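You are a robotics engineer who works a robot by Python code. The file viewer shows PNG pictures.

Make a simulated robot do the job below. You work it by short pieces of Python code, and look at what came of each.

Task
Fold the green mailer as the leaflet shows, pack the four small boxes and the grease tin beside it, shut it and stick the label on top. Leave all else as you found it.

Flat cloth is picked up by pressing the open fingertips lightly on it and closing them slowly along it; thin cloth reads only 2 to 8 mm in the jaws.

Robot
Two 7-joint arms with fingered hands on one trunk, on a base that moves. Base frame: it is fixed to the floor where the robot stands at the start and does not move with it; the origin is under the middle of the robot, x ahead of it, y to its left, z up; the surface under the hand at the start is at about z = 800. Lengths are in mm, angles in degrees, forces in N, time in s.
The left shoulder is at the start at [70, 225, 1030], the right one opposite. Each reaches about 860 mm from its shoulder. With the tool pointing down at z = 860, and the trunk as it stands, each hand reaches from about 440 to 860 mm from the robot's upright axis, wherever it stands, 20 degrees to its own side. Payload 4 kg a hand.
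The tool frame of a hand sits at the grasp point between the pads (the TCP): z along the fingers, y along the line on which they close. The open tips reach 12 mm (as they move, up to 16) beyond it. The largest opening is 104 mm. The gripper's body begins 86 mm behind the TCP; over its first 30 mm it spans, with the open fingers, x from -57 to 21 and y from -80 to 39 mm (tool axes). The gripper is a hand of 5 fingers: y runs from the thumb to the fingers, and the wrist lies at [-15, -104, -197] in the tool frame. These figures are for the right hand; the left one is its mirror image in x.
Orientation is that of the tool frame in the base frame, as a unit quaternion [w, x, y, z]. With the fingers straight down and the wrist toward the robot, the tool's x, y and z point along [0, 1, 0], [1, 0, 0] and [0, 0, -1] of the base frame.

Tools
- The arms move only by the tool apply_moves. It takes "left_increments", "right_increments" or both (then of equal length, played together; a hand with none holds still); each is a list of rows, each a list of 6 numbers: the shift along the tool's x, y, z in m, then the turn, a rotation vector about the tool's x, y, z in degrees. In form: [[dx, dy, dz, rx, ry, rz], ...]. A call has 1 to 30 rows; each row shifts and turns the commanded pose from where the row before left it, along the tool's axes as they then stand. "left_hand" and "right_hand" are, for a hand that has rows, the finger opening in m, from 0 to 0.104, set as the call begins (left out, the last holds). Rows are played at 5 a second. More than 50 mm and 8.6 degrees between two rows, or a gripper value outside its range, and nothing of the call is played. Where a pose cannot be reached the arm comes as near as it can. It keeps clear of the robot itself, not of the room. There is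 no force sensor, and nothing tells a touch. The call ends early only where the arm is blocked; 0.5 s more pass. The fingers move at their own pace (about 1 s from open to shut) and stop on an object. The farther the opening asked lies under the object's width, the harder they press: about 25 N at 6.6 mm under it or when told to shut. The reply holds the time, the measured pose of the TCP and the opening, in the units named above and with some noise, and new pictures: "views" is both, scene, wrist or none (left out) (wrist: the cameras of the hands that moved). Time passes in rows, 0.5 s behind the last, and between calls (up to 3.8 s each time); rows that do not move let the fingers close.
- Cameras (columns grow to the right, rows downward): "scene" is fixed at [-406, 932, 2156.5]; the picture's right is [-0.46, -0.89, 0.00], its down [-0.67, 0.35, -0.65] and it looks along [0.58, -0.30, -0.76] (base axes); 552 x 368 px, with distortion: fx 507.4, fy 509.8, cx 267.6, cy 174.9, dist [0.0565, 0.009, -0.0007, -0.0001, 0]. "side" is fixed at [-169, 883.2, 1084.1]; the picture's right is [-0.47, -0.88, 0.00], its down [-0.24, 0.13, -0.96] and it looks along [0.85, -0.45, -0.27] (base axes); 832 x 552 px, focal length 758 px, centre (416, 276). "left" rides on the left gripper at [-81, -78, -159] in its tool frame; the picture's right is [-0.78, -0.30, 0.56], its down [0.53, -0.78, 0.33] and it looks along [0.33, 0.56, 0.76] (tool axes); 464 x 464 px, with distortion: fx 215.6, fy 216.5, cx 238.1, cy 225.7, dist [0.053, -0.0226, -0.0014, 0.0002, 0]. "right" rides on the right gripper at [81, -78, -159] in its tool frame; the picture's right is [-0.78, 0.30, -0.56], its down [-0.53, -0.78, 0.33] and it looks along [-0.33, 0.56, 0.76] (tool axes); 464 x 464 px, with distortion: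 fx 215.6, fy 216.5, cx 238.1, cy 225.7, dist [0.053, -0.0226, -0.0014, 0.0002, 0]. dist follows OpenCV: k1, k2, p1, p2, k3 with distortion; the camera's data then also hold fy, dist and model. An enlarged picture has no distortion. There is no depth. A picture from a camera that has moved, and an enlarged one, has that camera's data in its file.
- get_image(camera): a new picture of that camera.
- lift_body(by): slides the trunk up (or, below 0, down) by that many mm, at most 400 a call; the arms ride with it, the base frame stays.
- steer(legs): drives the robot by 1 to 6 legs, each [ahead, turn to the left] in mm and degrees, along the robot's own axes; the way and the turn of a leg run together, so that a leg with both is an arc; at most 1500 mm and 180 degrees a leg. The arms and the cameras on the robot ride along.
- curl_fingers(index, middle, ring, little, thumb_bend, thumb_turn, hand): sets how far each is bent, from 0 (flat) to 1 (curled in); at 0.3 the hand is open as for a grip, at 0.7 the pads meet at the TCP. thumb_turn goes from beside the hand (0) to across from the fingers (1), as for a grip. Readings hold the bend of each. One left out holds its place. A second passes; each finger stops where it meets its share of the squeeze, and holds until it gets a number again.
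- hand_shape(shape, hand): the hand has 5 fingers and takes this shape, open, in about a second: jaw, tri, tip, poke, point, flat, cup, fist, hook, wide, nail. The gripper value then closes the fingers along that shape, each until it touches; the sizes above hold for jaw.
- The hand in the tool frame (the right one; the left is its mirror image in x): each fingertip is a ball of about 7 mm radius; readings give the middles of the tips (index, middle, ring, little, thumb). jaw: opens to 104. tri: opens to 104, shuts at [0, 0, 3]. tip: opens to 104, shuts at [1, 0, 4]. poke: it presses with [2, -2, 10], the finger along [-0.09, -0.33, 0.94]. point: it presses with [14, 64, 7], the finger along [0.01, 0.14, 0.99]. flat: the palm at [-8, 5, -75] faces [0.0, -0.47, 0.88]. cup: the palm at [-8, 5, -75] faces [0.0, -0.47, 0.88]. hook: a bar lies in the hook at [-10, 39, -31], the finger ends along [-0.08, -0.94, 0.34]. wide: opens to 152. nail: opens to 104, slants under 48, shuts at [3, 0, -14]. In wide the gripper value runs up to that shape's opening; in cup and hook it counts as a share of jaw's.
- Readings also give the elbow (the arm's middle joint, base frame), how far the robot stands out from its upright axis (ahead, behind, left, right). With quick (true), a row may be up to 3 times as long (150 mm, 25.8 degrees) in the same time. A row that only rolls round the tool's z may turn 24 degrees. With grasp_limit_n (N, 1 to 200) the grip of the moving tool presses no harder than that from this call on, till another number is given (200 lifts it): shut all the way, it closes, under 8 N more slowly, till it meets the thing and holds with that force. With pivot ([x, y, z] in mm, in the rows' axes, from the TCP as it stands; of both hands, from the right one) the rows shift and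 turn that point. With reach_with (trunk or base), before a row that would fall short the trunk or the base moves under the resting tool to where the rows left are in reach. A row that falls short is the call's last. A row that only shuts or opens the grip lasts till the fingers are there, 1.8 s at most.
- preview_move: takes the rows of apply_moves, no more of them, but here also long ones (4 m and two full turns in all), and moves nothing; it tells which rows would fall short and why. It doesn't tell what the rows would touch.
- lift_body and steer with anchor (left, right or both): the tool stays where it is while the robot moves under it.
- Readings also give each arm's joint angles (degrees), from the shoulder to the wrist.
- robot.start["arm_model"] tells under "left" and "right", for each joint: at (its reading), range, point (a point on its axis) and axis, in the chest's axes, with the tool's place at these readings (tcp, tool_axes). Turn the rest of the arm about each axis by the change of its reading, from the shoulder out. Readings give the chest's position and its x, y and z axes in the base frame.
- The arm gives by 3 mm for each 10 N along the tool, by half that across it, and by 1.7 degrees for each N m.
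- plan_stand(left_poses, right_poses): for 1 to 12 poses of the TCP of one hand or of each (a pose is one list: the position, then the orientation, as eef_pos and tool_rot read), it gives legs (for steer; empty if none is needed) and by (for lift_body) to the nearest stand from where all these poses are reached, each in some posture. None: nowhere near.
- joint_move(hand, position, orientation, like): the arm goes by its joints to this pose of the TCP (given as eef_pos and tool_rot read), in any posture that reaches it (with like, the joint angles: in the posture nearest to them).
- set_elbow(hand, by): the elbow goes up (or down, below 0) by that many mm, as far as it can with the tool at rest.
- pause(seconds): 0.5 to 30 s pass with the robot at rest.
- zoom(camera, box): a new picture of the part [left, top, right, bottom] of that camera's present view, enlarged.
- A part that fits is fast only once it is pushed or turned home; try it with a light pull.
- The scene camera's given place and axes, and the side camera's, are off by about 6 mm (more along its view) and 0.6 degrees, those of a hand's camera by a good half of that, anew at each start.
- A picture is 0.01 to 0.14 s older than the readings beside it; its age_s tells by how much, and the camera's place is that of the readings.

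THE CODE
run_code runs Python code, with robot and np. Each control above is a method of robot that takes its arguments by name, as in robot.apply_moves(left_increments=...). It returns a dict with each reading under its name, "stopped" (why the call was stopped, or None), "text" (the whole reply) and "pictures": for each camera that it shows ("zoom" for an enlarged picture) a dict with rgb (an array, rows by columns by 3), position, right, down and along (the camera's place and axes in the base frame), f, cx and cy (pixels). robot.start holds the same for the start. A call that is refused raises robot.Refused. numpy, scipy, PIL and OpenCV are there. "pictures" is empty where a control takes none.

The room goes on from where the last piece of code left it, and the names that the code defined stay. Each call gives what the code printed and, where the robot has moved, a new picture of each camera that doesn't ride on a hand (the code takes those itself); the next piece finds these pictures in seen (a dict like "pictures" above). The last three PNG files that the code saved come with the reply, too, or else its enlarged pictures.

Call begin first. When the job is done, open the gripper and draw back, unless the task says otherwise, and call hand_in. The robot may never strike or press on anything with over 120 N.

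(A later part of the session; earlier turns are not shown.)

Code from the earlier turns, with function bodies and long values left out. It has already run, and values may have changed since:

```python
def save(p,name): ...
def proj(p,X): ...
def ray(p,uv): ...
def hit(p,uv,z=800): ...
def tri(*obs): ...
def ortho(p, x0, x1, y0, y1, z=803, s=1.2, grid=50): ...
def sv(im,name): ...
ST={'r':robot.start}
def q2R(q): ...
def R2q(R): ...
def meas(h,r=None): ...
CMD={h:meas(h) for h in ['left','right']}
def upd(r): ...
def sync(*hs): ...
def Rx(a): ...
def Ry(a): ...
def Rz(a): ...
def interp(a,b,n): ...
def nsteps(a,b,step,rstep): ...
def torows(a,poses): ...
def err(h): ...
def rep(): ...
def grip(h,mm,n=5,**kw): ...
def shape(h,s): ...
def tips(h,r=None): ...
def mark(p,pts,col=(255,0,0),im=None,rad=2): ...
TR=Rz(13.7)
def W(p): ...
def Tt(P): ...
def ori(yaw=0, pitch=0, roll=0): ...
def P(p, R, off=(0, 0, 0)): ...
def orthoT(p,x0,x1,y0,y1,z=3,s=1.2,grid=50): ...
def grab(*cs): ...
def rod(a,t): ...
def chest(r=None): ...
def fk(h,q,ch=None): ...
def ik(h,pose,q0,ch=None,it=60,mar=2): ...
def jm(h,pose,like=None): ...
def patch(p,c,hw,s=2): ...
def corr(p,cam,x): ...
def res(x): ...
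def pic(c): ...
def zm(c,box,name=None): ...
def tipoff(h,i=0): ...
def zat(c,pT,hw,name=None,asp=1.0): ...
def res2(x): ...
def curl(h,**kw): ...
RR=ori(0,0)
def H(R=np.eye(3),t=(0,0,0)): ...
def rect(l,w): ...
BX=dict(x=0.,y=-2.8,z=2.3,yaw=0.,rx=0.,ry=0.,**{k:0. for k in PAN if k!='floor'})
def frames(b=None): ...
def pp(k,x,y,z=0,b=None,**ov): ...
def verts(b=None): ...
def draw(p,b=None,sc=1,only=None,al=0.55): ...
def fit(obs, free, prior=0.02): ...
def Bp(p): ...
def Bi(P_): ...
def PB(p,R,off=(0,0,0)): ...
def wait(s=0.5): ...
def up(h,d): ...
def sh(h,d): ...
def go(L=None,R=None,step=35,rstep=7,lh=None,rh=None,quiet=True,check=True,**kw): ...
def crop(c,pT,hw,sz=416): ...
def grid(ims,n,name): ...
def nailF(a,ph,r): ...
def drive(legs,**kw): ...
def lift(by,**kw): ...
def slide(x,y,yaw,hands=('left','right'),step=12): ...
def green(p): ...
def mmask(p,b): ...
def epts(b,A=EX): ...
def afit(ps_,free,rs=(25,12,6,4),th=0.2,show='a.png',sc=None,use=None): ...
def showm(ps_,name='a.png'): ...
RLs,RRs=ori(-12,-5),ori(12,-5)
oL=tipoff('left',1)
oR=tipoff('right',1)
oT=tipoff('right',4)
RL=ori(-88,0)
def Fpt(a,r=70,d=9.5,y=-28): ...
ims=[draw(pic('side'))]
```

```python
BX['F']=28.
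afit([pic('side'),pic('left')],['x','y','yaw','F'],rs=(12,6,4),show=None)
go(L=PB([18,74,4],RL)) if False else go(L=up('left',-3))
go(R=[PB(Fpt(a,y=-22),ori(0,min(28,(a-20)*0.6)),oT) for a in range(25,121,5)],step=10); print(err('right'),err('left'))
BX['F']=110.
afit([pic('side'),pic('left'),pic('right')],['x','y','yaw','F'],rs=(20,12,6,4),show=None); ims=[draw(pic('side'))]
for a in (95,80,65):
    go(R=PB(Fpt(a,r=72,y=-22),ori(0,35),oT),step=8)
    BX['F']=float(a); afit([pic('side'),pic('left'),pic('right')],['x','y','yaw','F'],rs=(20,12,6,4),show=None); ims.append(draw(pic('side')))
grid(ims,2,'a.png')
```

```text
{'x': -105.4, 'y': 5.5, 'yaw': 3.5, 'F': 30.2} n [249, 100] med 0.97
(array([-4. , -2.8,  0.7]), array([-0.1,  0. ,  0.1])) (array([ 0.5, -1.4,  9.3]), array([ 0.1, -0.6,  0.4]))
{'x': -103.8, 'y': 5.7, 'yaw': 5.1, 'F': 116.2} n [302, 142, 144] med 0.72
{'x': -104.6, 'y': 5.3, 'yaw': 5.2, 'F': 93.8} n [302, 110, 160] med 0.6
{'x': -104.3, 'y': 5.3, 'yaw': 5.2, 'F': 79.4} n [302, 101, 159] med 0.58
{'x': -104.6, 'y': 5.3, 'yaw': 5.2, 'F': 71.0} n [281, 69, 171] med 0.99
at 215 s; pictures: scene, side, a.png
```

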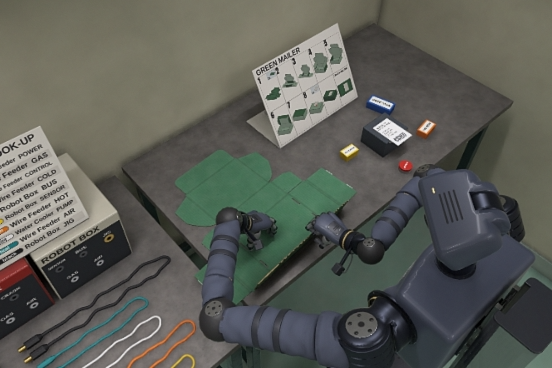

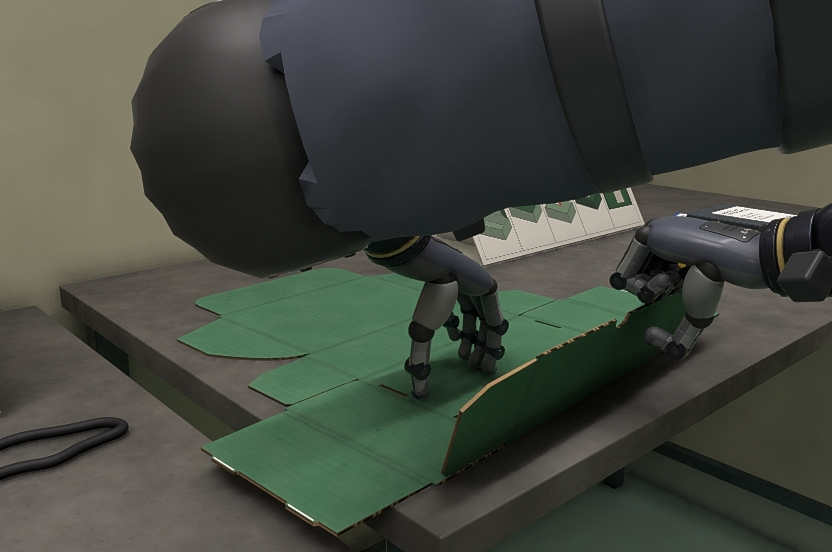

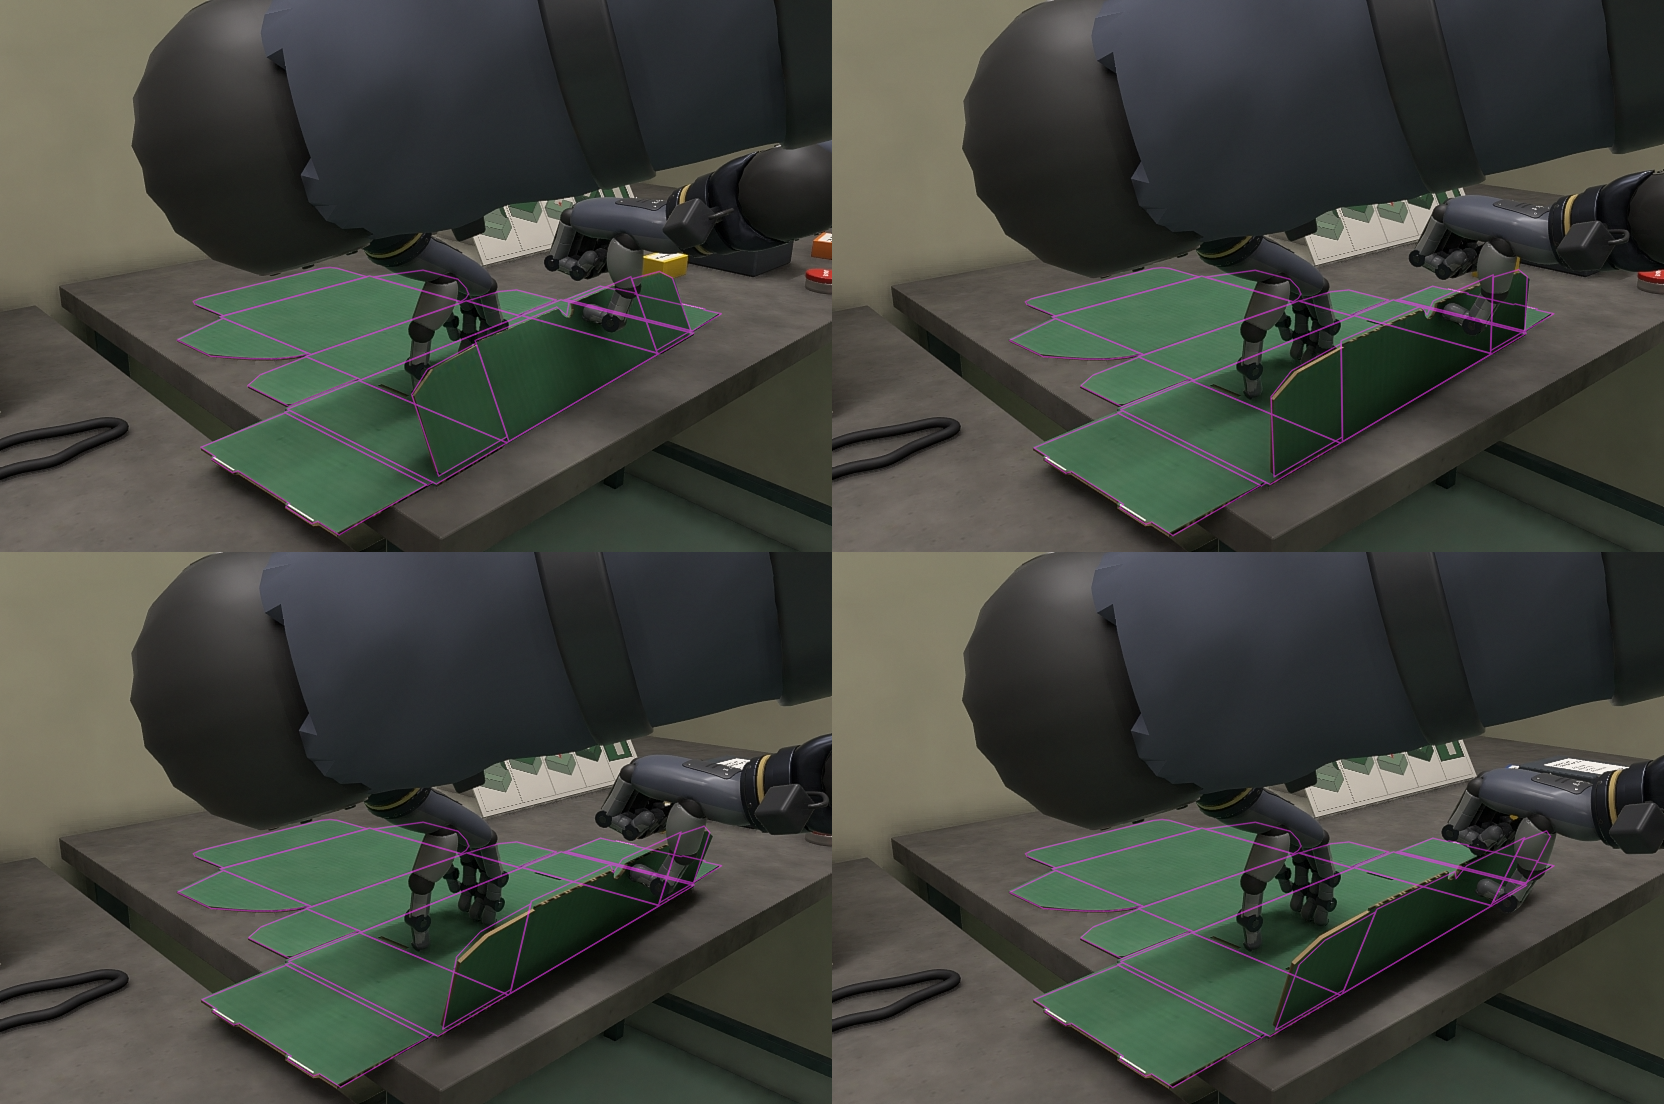

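```python
def cams(*cs): return [pic(c) for c in (cs or ('side','left','right'))]
go(R=[PB(Fpt(a,y=-22),ori(0,25),oT) for a in range(75,141,5)],step=10); print(err('right'),err('left'))
BX['F']=135.
afit(cams(),['x','y','yaw','F'],rs=(12,6,4),show=None); ims=[draw(pic('side'))]
go(R=[PB(Fpt(a,y=-22),ori(0,30),oT) for a in range(135,74,-10)],step=10)
BX['F']=90.
afit(cams(),['x','y','yaw','F'],rs=(12,6,4),show=None); ims.append(draw(pic('side')))
wait(10)
afit(cams(),['x','y','yaw','F'],rs=(12,6,4),show=None)
grid(ims,2,'a.png')
```

```text
(array([-3.9, -1.8,  1.6]), array([-0. , -0.2,  0.2])) (array([-1.4, -1.8,  9.9]), array([ 0.1, -0.7,  0.3]))
{'x': -102.8, 'y': 5.8, 'yaw': 5.2, 'F': 135.6} n [302, 109, 144] med 0.6
{'x': -102.9, 'y': 5.9, 'yaw': 5.7, 'F': 93.6} n [286, 104, 149] med 0.57
{'x': -103.0, 'y': 5.8, 'yaw': 5.8, 'F': 92.5} n [284, 99, 152] med 0.54
at 232 s; pictures: scene, side, a.png
```

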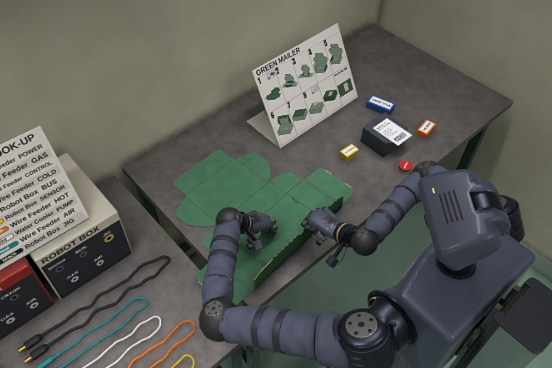

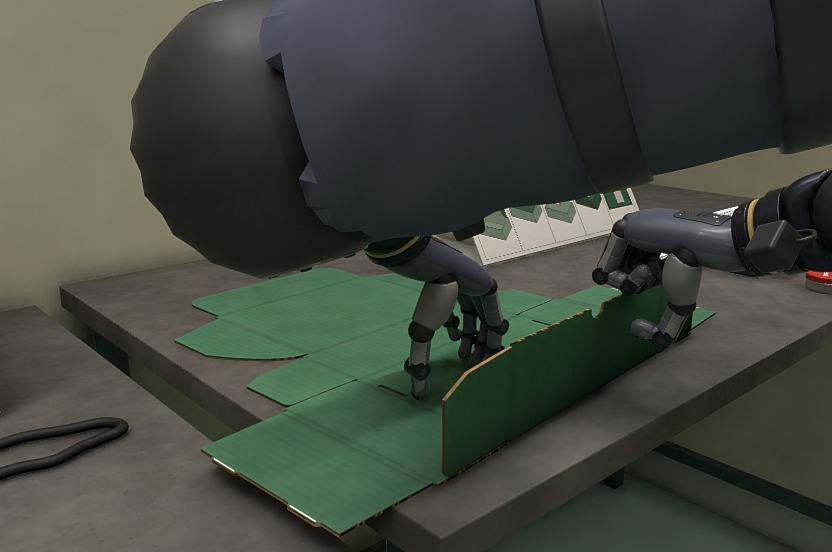

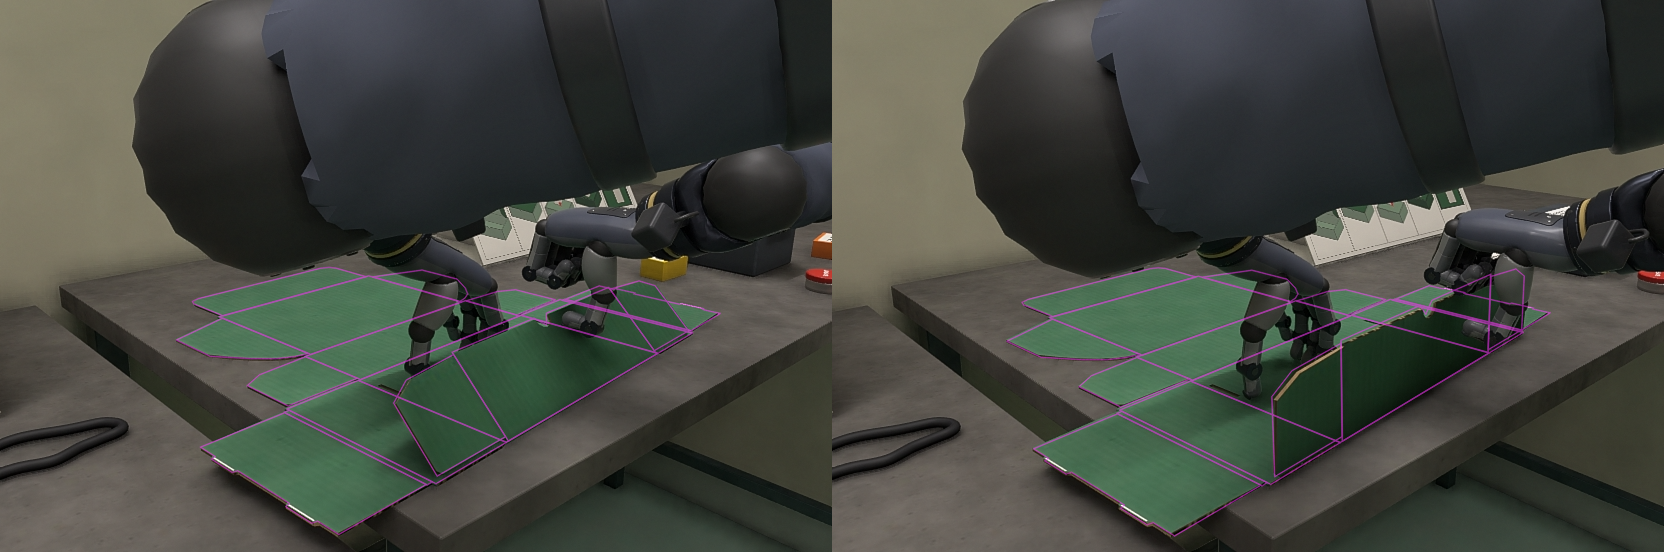

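```python
import datetime; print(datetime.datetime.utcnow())
go(R=[sh('right',[-30,-20,40]),PB([-150,-200,170],ori(10,10))],L=up('left',130))
go(L=P([-150,220,170],ori(0,0)))
pa=pic('left'); 
go(L=P([-100,330,150],ori(10,0)))
pb=pic('left')
sv(np.hstack([orthoT(pa,-300,400,150,600,z=-20,s=1.2),orthoT(pb,-300,400,150,600,z=-20,s=1.2),orthoT(pic('scene'),-300,400,150,600,z=-20,s=1.2)]),'a.png')
```

```text
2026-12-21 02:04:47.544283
Traceback (most recent call last):
  File "code35", line 3, in <module>
    go(R=[sh('right',[-30,-20,40]),PB([-150,-200,170],ori(10,10))],L=up('left',130))
    ~~^^^^^^^^^^^^^^^^^^^^^^^^^^^^^^^^^^^^^^^^^^^^^^^^^^^^^^^^^^^^^^^^^^^^^^^^^^^^^^
  File "code20", line 26, in go
    if 'every row is in reach' not in t: raise RuntimeError('PREVIEW: '+t[:900])
                                         ^^^^^^^^^^^^^^^^^^^^^^^^^^^^^^^^^^^^^^^
RuntimeError: PREVIEW: right hand would fall short: row 6, 7, 8, 9 (row 6: joint 4 at its end (1 is at the shoulder); short by 8.0 mm and 1.0 degrees; the last pose is in reach with the trunk moved by 50.0 mm; with reach_with the robot looks for a place from which the rows are in reach)
left fingertips at the last pose, as now bent (base frame): [[378.0, 516.0, 932.0], [394.0, 520.0, 933.0], [411.0, 523.0, 936.0], [426.0, 525.0, 949.0], [363.0, 597.0, 933.0]]
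right fingertips at the last pose, as now bent (base frame): [[291.0, 238.0, 1024.0], [298.0, 224.0, 1024.0], [302.0, 209.0, 1028.0], [307.0, 200.0, 1033.0], [278.0, 226.0, 978.0]]
at 232 s; pictures: scene, side
```

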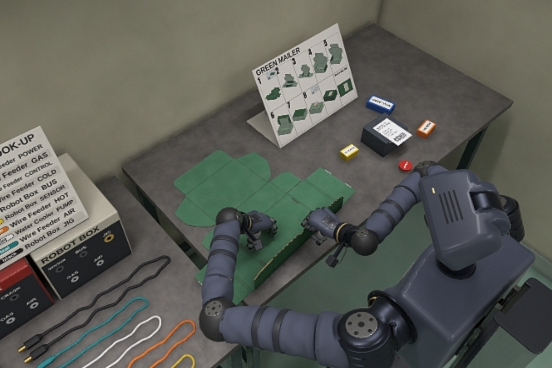

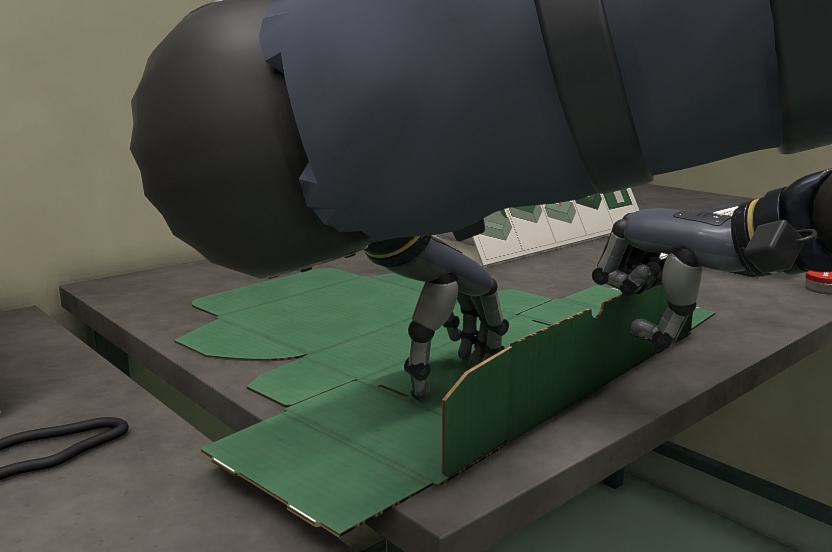

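```python
go(R=[sh('right',[-15,-20,50]),P([-150,-300,170],ori(20,10))],L=up('left',130))
go(L=P([-130,220,170],ori(0,0)))
pa=pic('left'); 
go(L=P([-100,330,150],ori(10,0)))
pb=pic('left')
sv(np.hstack([orthoT(pa,-300,400,150,600,z=-20,s=1.2),orthoT(pb,-300,400,150,600,z=-20,s=1.2),orthoT(pic('scene'),-300,400,150,600,z=-20,s=1.2)]),'a.png')
```

```text
at 239 s; pictures: scene, side, a.png
```

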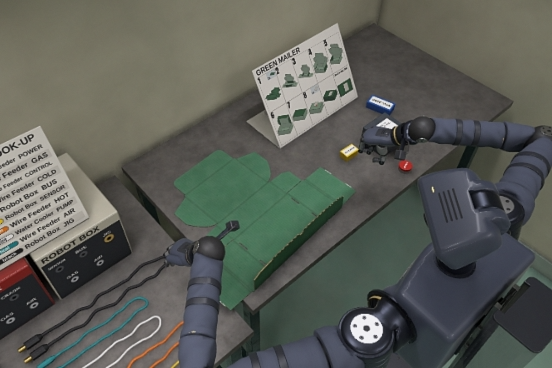

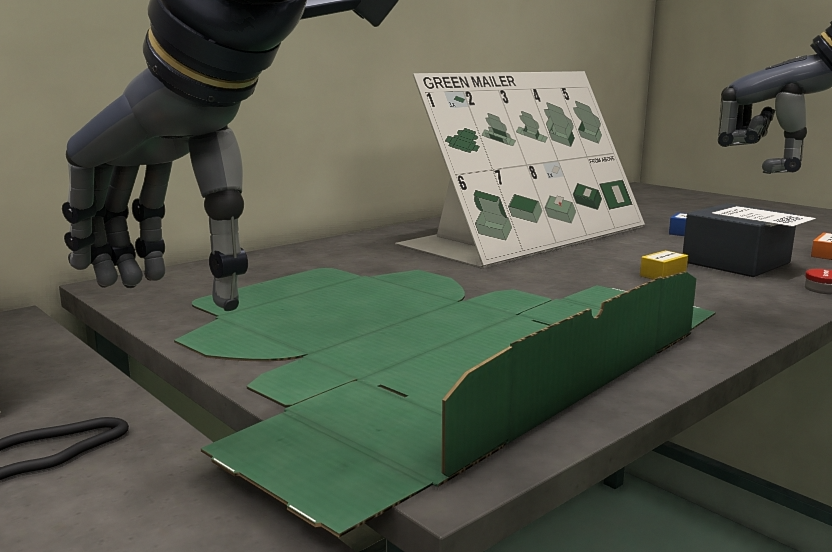

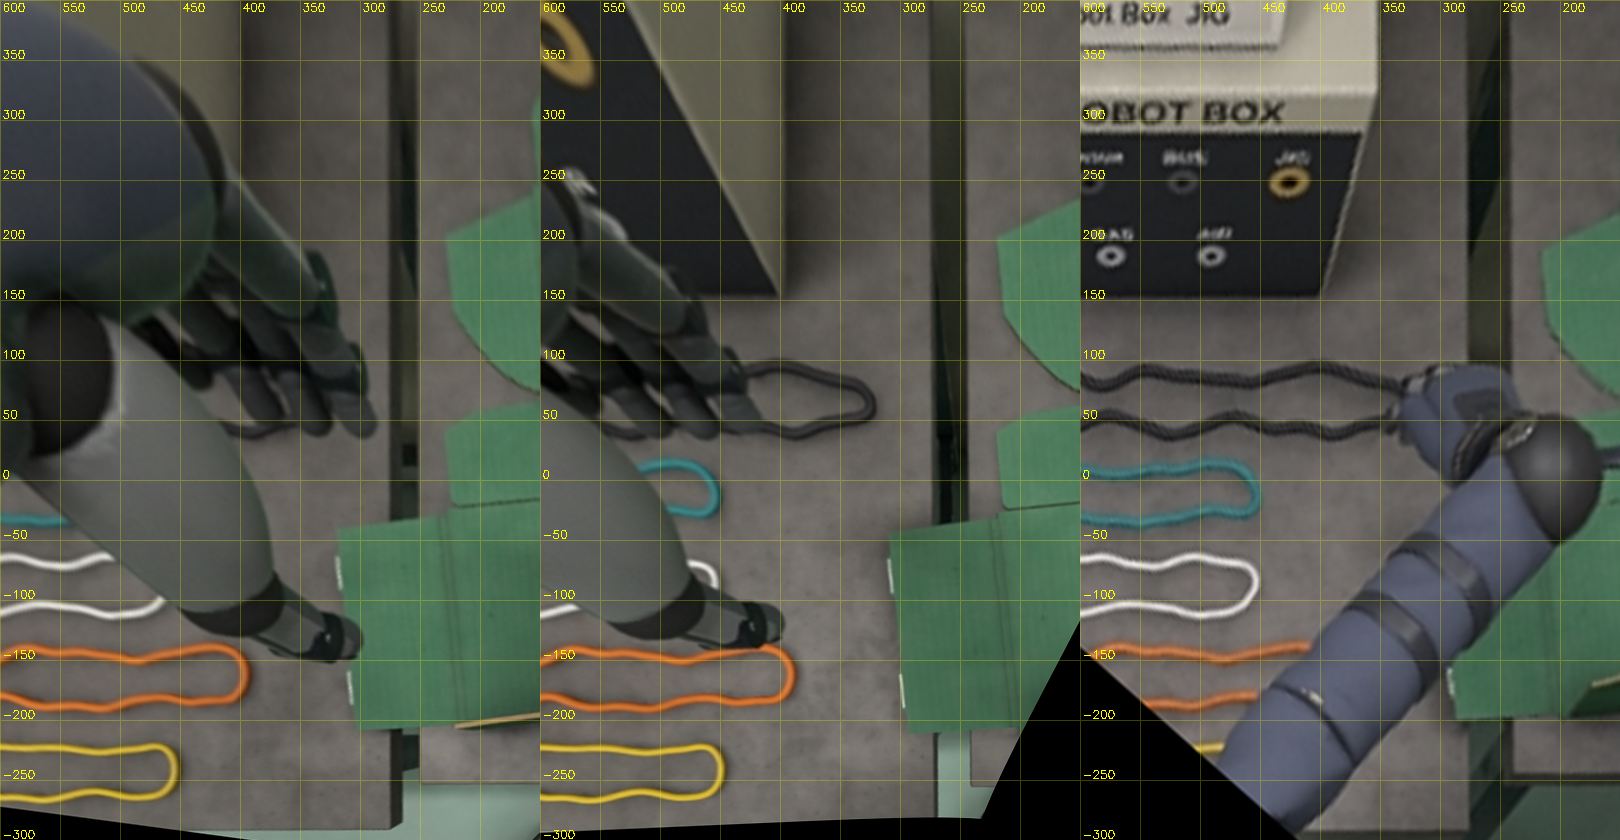

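```python
afit(cams(),['x','y','yaw','F'],rs=(8,4),show=None)
RL=ori(0,0)
go(L=[P([-150,150,170],ori(0,0)),PB([-82,32,130],RL)],lh=50)
go(L=PB([-82,32,58],RL),step=20)
r=grip('left',0,n=7,grasp_limit_n=25); print(r['left_finger_gap'],r['left_fingertips'],err('left'))
slide(-150,35,-5,hands=('left',),step=10)
afit(cams(),['x','y','yaw','F'],rs=(30,15,8,4),show=None)
showm(cams('side','scene'))
```

```text
{'x': -102.3, 'y': 4.3, 'yaw': 5.6, 'F': 87.9} n [334, 106, 224] med 0.93
0.0 [[-5.7, 2.8, 3.2], [12.7, 1.5, 4.0], [27.8, 1.2, 0.4], [43.3, 2.0, -12.5], [-0.4, -9.3, 2.5]] (array([-0.3,  0.3,  1. ]), array([ 0. , -0.2, -0.4]))
{'x': -144.2, 'y': 44.9, 'yaw': 4.5, 'F': 84.0} n [242, 225, 135] med 0.69
at 249 s; pictures: scene, side, a.png
```

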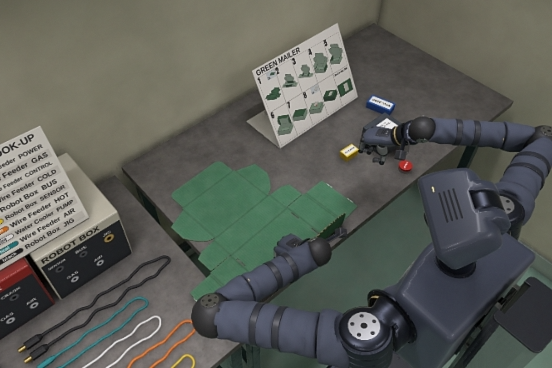

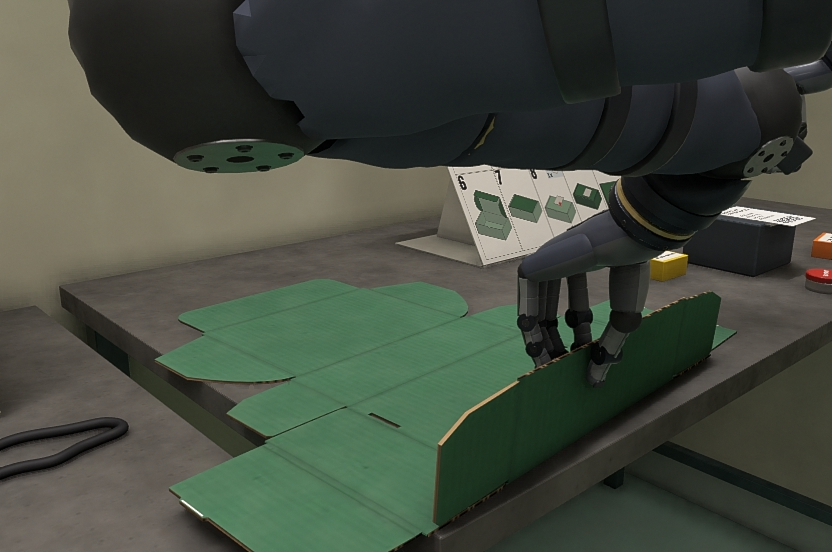

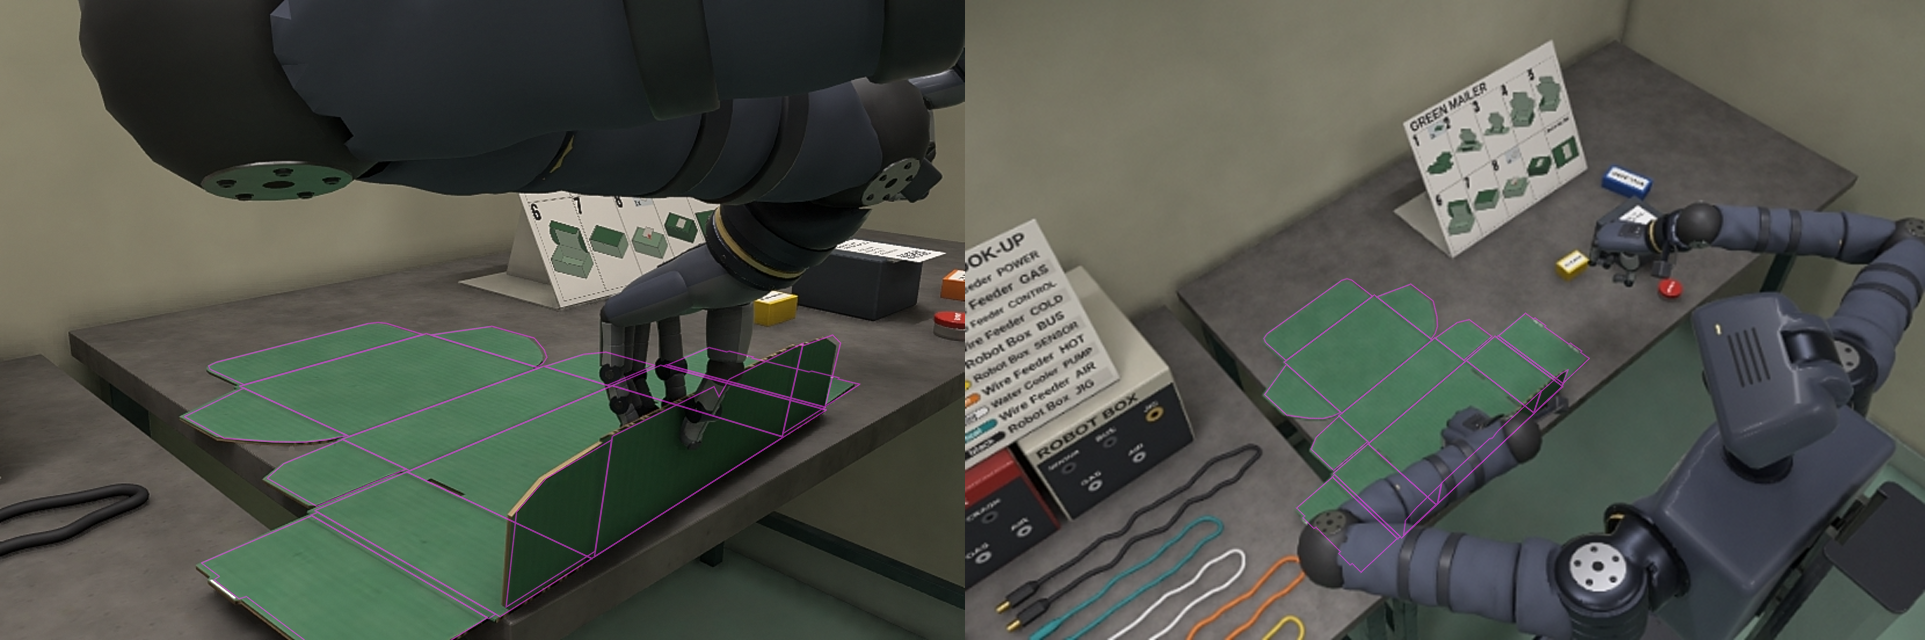

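```python
shape('right','flat'); wait(1); oR=tipoff('right',1)
RRs=ori(50,-5)
go(R=P(Bp([135,-30,90]),RRs,oR)); go(R=P(Bp([135,-30,20]),RRs,oR)); go(R=P(Bp([135,-30,3]),RRs,oR),step=6)
print(Bi(tips('right')),err('right')[0])
def slide2(x,y,yaw,fixed=(),step=10,hands=('left','right')):
    # fixed: {hand: tool offset} hands that keep their orientation
    a=np.array([BX['x'],BX['y'],BX['yaw']]); b=np.array([x,y,yaw]); n=max(1,int(abs(b[2]-a[2])/3))
    path={h:[] for h in hands}
    for t in np.arange(1,n+1)/n:
        c=a+(b-a)*t; dR=Rz(c[2]-a[2])
        for h in hands:
            if h in fixed:
                o=CMD[h][1]@fixed[h]; path[h].append((W([c[0],c[1],0])+dR@(CMD[h][0]+o-W([a[0],a[1],0]))-o,CMD[h][1]))
            else: path[h].append((W([c[0],c[1],0])+dR@(CMD[h][0]-W([a[0],a[1],0])),dR@CMD[h][1]))
    go(L=path.get('left'),R=path.get('right'),step=step); BX.update(x=float(x),y=float(y),yaw=float(yaw))
slide2(-155,52,-5,fixed={'right':oR,'left':np.zeros(3)})
slide2(-168,58,-25,fixed={'right':oR})
afit(cams('side','left','right','scene'),['x','y','yaw','F'],rs=(30,15,8,4),show=None)
showm(cams('side','scene'))
```

```text
[[110.7 -24.2  12.1]
 [135.  -33.5   8.3]
 [141.9 -57.3   7.7]
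 [144.4 -85.   26.4]
 [ 64.  -30.3  38.6]] [ 0.2 -3.4  2. ]
{'x': -160.7, 'y': 75.2, 'yaw': -15.4, 'F': 138.6} n [277, 187, 118, 232] med 1.24
at 259 s; pictures: scene, side, a.png
```

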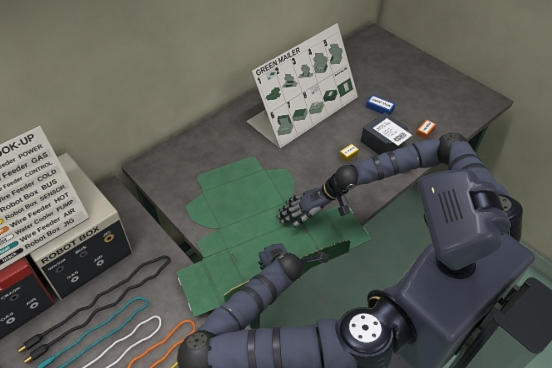

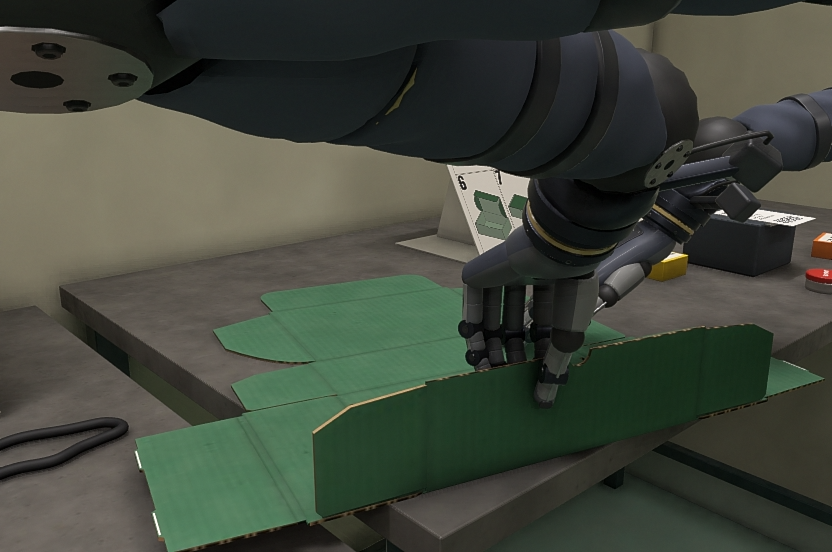

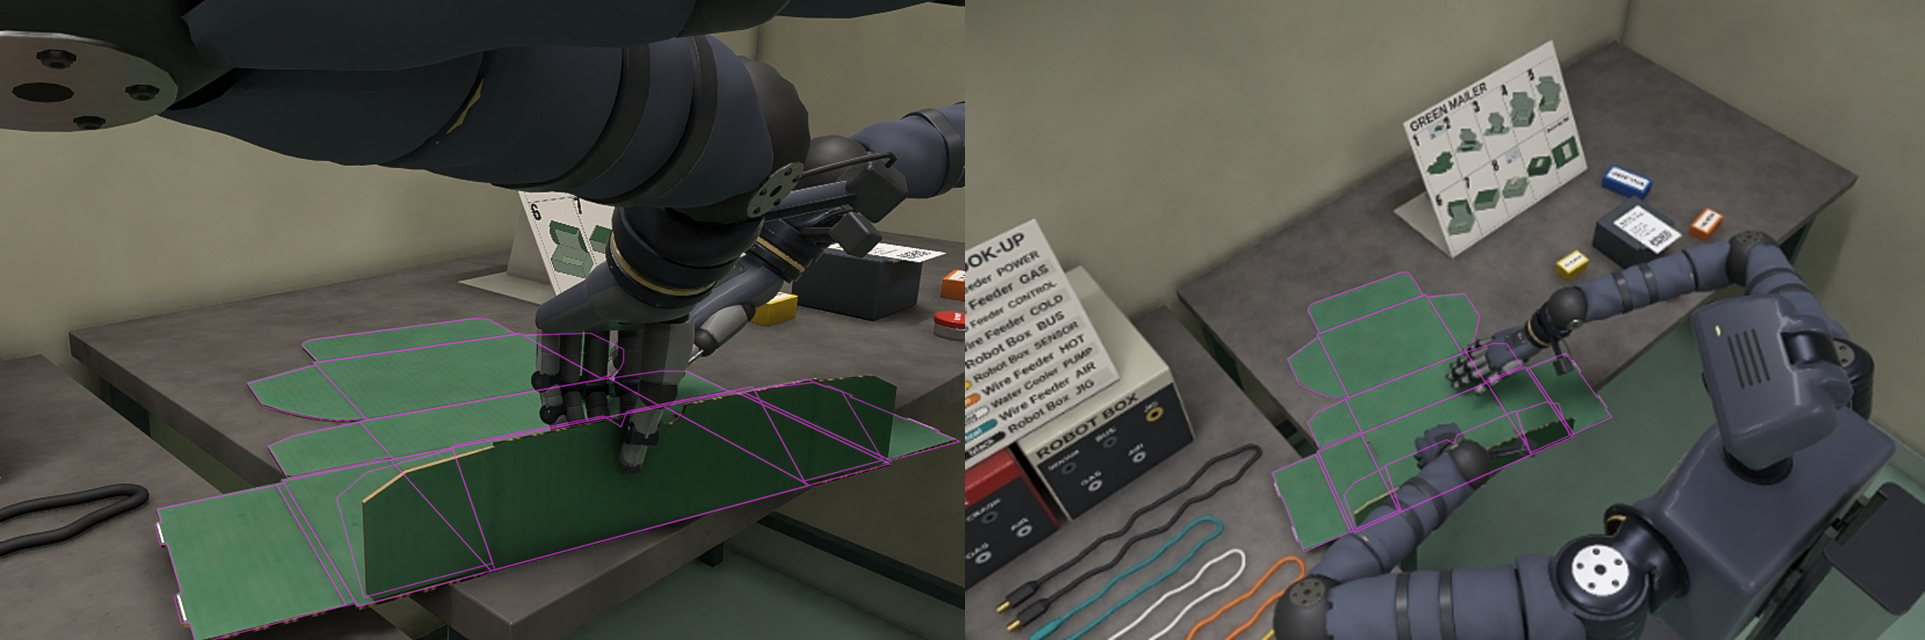

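```python
BX['F']=88.
def fitpose(rs=(30,15,8,4),cs=('side','left','right','scene')): afit(cams(*cs),['x','y','yaw'],rs=rs,show=None)
fitpose((8,4)); print(Bi(meas('left')[0]),Bi(tips('right')[1]))
def realign():
    go(L=(CMD['left'][0],TR@Rz(BX['yaw'])@ori(0,0)))
go(R=up('right',25)); realign()
RRs=ori(35,-5)
go(R=P(Bp([215,-40,28]),RRs,oR)); go(R=P(Bp([215,-40,0]),RRs,oR),step=6); print(Bi(tips('right'))[:,2],err('right')[0])
slide2(-165,68,-40,fixed={'right':oR},step=8); fitpose(); realign()
print(Bi(meas('left')[0]),Bi(tips('right')[1]))
showm(cams('side','scene'))
```

```text
{'x': -160.4, 'y': 75.2, 'yaw': -15.4} n [297, 210, 116, 235] med 1.27
[-78.6  28.7  60.2] [124.8 -71.    8.2]
[ 9.1  7.7  9.2 23.2 35.5] [-0.6 -1.   1.5]
{'x': -154.5, 'y': 75.4, 'yaw': -30.1} n [266, 223, 121, 282] med 0.98
[-79.4  31.7  59.9] [199.1 -85.5   9.1]
at 268 s; pictures: scene, side, a.png
```

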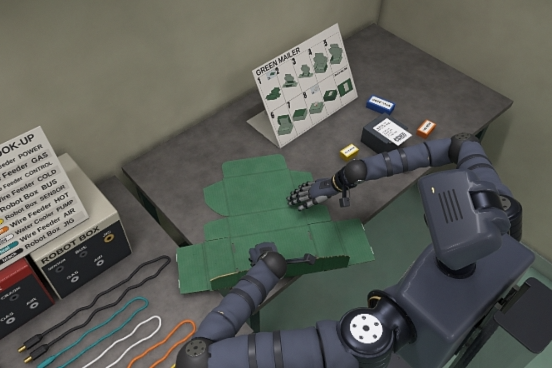

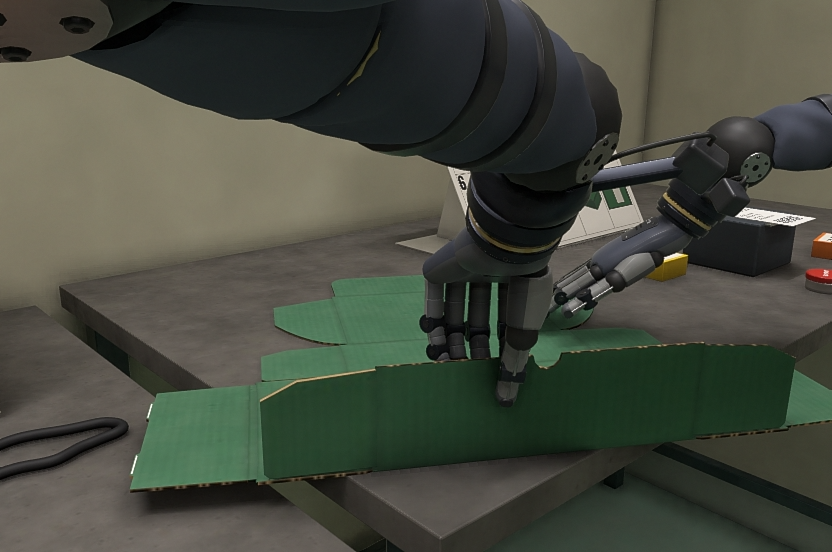

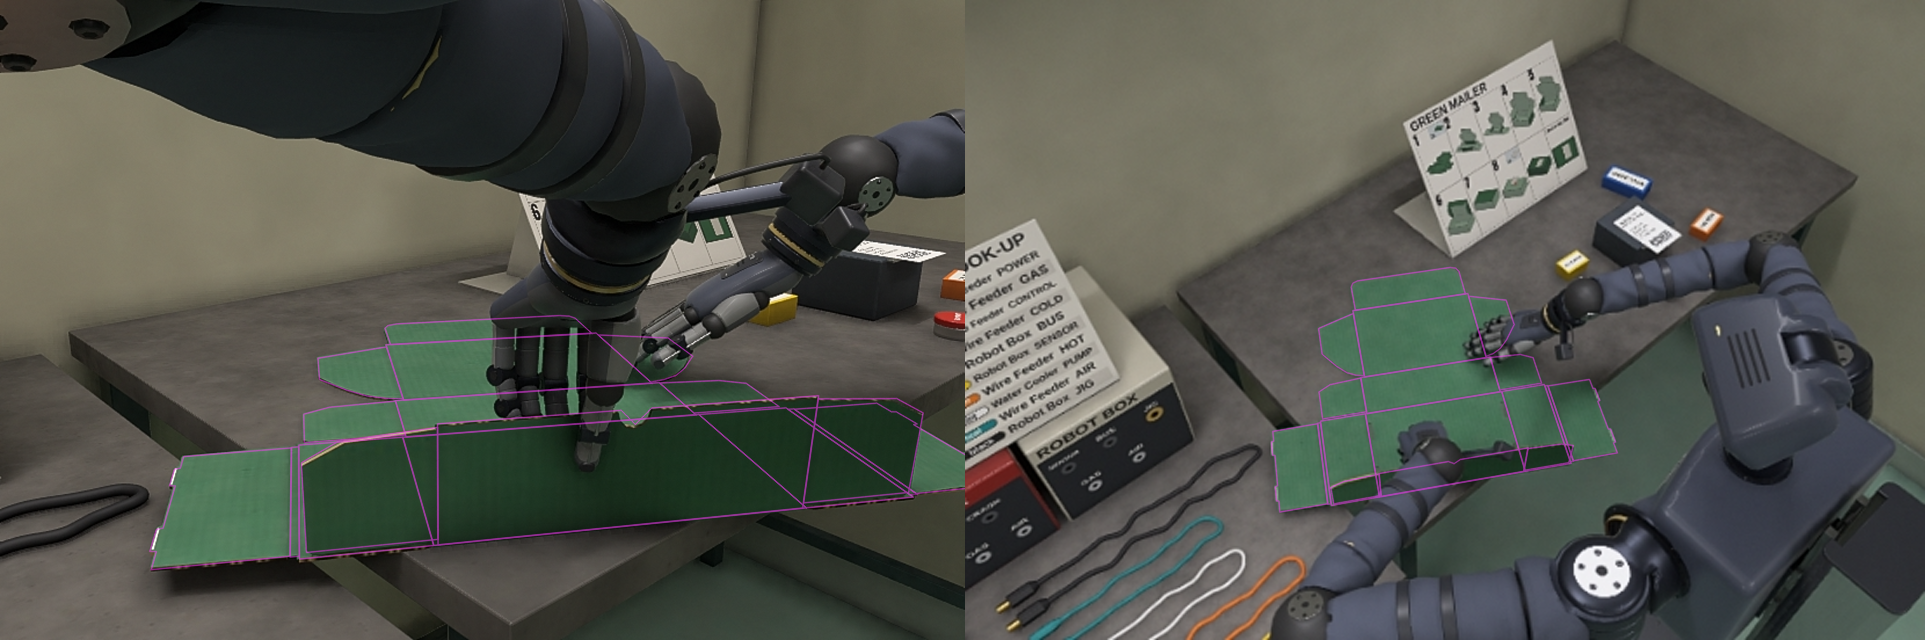

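```python
for it in range(6):
    if BX['yaw']<-88: break
    go(R=up('right',25))
    go(R=P(Bp([225,15,28]),RRs,oR)); go(R=P(Bp([225,15,1]),RRs,oR),step=8)
    y0=BX['yaw']; tgt=max(y0-26,y0+(-90-y0)*1.4)
    a=np.array([BX['x'],BX['y']]); c=np.array([-172,68])
    slide2(c[0],c[1],tgt,fixed={'right':oR},step=14)
    BX['yaw']=y0+(tgt-y0)*0.75; fitpose((40,25,15,8,4)); realign()
    print(Bi(meas('left')[0]),Bi(tips('right')[1]))
showm(cams('side','scene')); rep()
```

```text
{'x': -158.4, 'y': 71.0, 'yaw': -45.7} n [253, 216, 153, 287] med 1.18
[-77.4  32.9  60.2] [214.  -36.5   6.5]
{'x': -158.2, 'y': 68.9, 'yaw': -61.4} n [239, 226, 128, 293] med 1.32
[-74.8  34.5  58.5] [218.6 -38.    6.9]
{'x': -156.1, 'y': 60.7, 'yaw': -75.7} n [256, 221, 134, 282] med 1.21
[-78.3  33.6  60.1] [212.  -44.4   7.2]
{'x': -154.4, 'y': 58.6, 'yaw': -83.1} n [258, 227, 125, 257] med 1.24
[-80.5  34.3  59.6] [211.4 -51.5   7.9]
{'x': -162.3, 'y': 63.2, 'yaw': -85.5} n [244, 211, 132, 251] med 1.43
[-80.9  35.5  59.9] [217.6 -20.1   8.7]
{'x': -160.6, 'y': 63.2, 'yaw': -85.2} n [248, 218, 136, 252] med 1.39
[-80.7  34.1  59.1] [217.7 -18.1   7.4]
left pos [320.7 610.7 859.1] err [ 1.  -1.1  1.1] rot [-0.2  0.1 -0.4] gap 0.0 elb [41.8, 857.1, 1136.5] q [85.3, 48.8, -101.5, 93.4, 116.7, -49.4, -54.7]
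right pos [285.6 237.4 795.2] err [2.1 2.4 3.7] rot [ 0.8 -0.8 -0.3] gap 0.0 elb [155.8, -129.6, 1085.1] q [58.1, 68.7, -89.3, 129.3, 41.1, -47.9, 39.2]
at 307 s; pictures: scene, side, a.png
```

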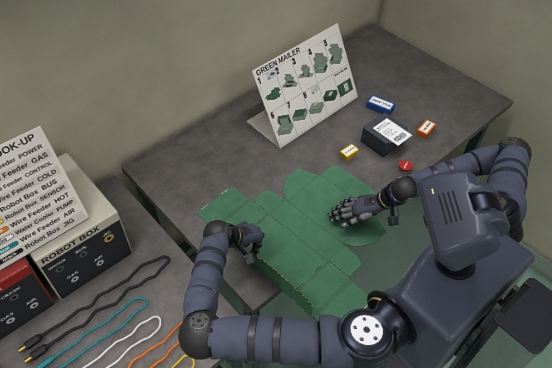

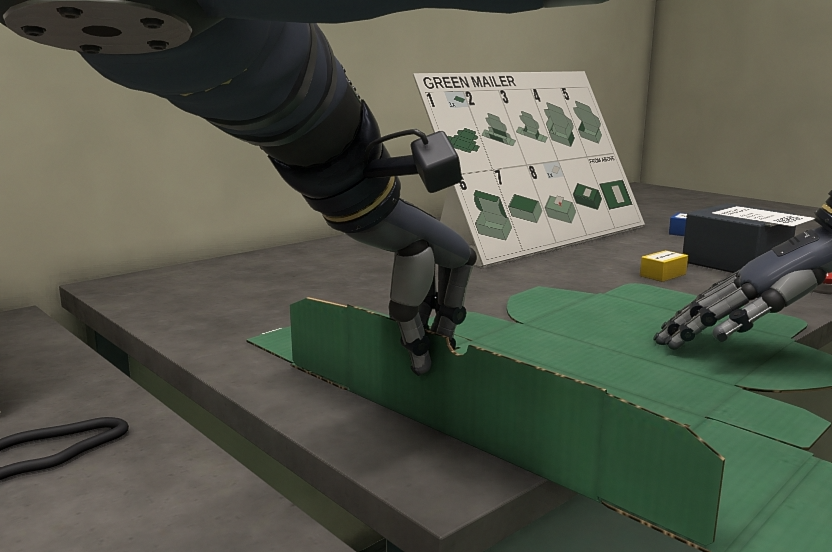

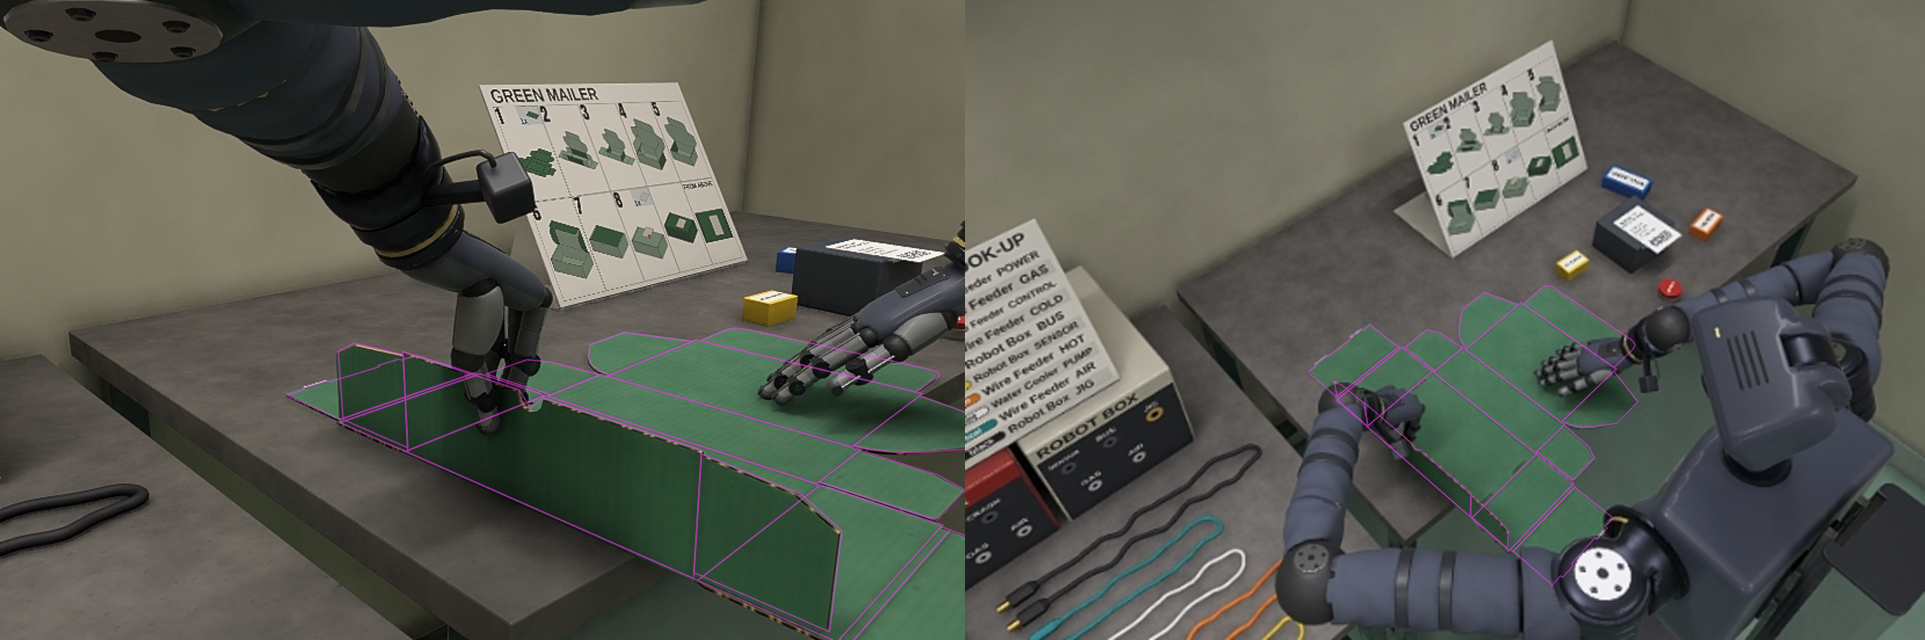

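```python
go(R=up('right',70)); shape('right','point'); wait(1.5); oP=tipoff('right',0); print(ST['r']['right_fingertips'])
RRs=ori(60,0)
go(R=P(Bp([330,-156,70]),RRs,oP)); go(R=P(Bp([330,-156,-3]),RRs,oP),step=15); go(R=P(Bp([318,-153,-3]),RRs,oP),step=6)
def about(pt,da,fixed={},hands=('left','right'),step=8):
    c=Bp(pt)[:2]; n=Rz(da)[:2,:2]@(np.array([BX['x'],BX['y']])-c)+c; slide2(n[0],n[1],BX['yaw']+da,fixed=fixed,hands=hands,step=step)
about([-84,34,0],-8,{'right':oP})
fitpose((25,15,8,4)); print(Bp([390,-112,0]))
showm(cams('side','scene'))
```

```text
[[13.7, 63.2, 0.9], [-10.5, -7.6, -56.0], [-24.6, -10.0, -62.9], [-36.9, -9.5, -66.5], [18.3, 30.9, -27.7]]
{'x': -168.7, 'y': 68.7, 'yaw': -89.0} n [230, 244, 133, 260] med 1.36
[-273.8 -323.2    0. ]
at 317 s; pictures: scene, side, a.png
```

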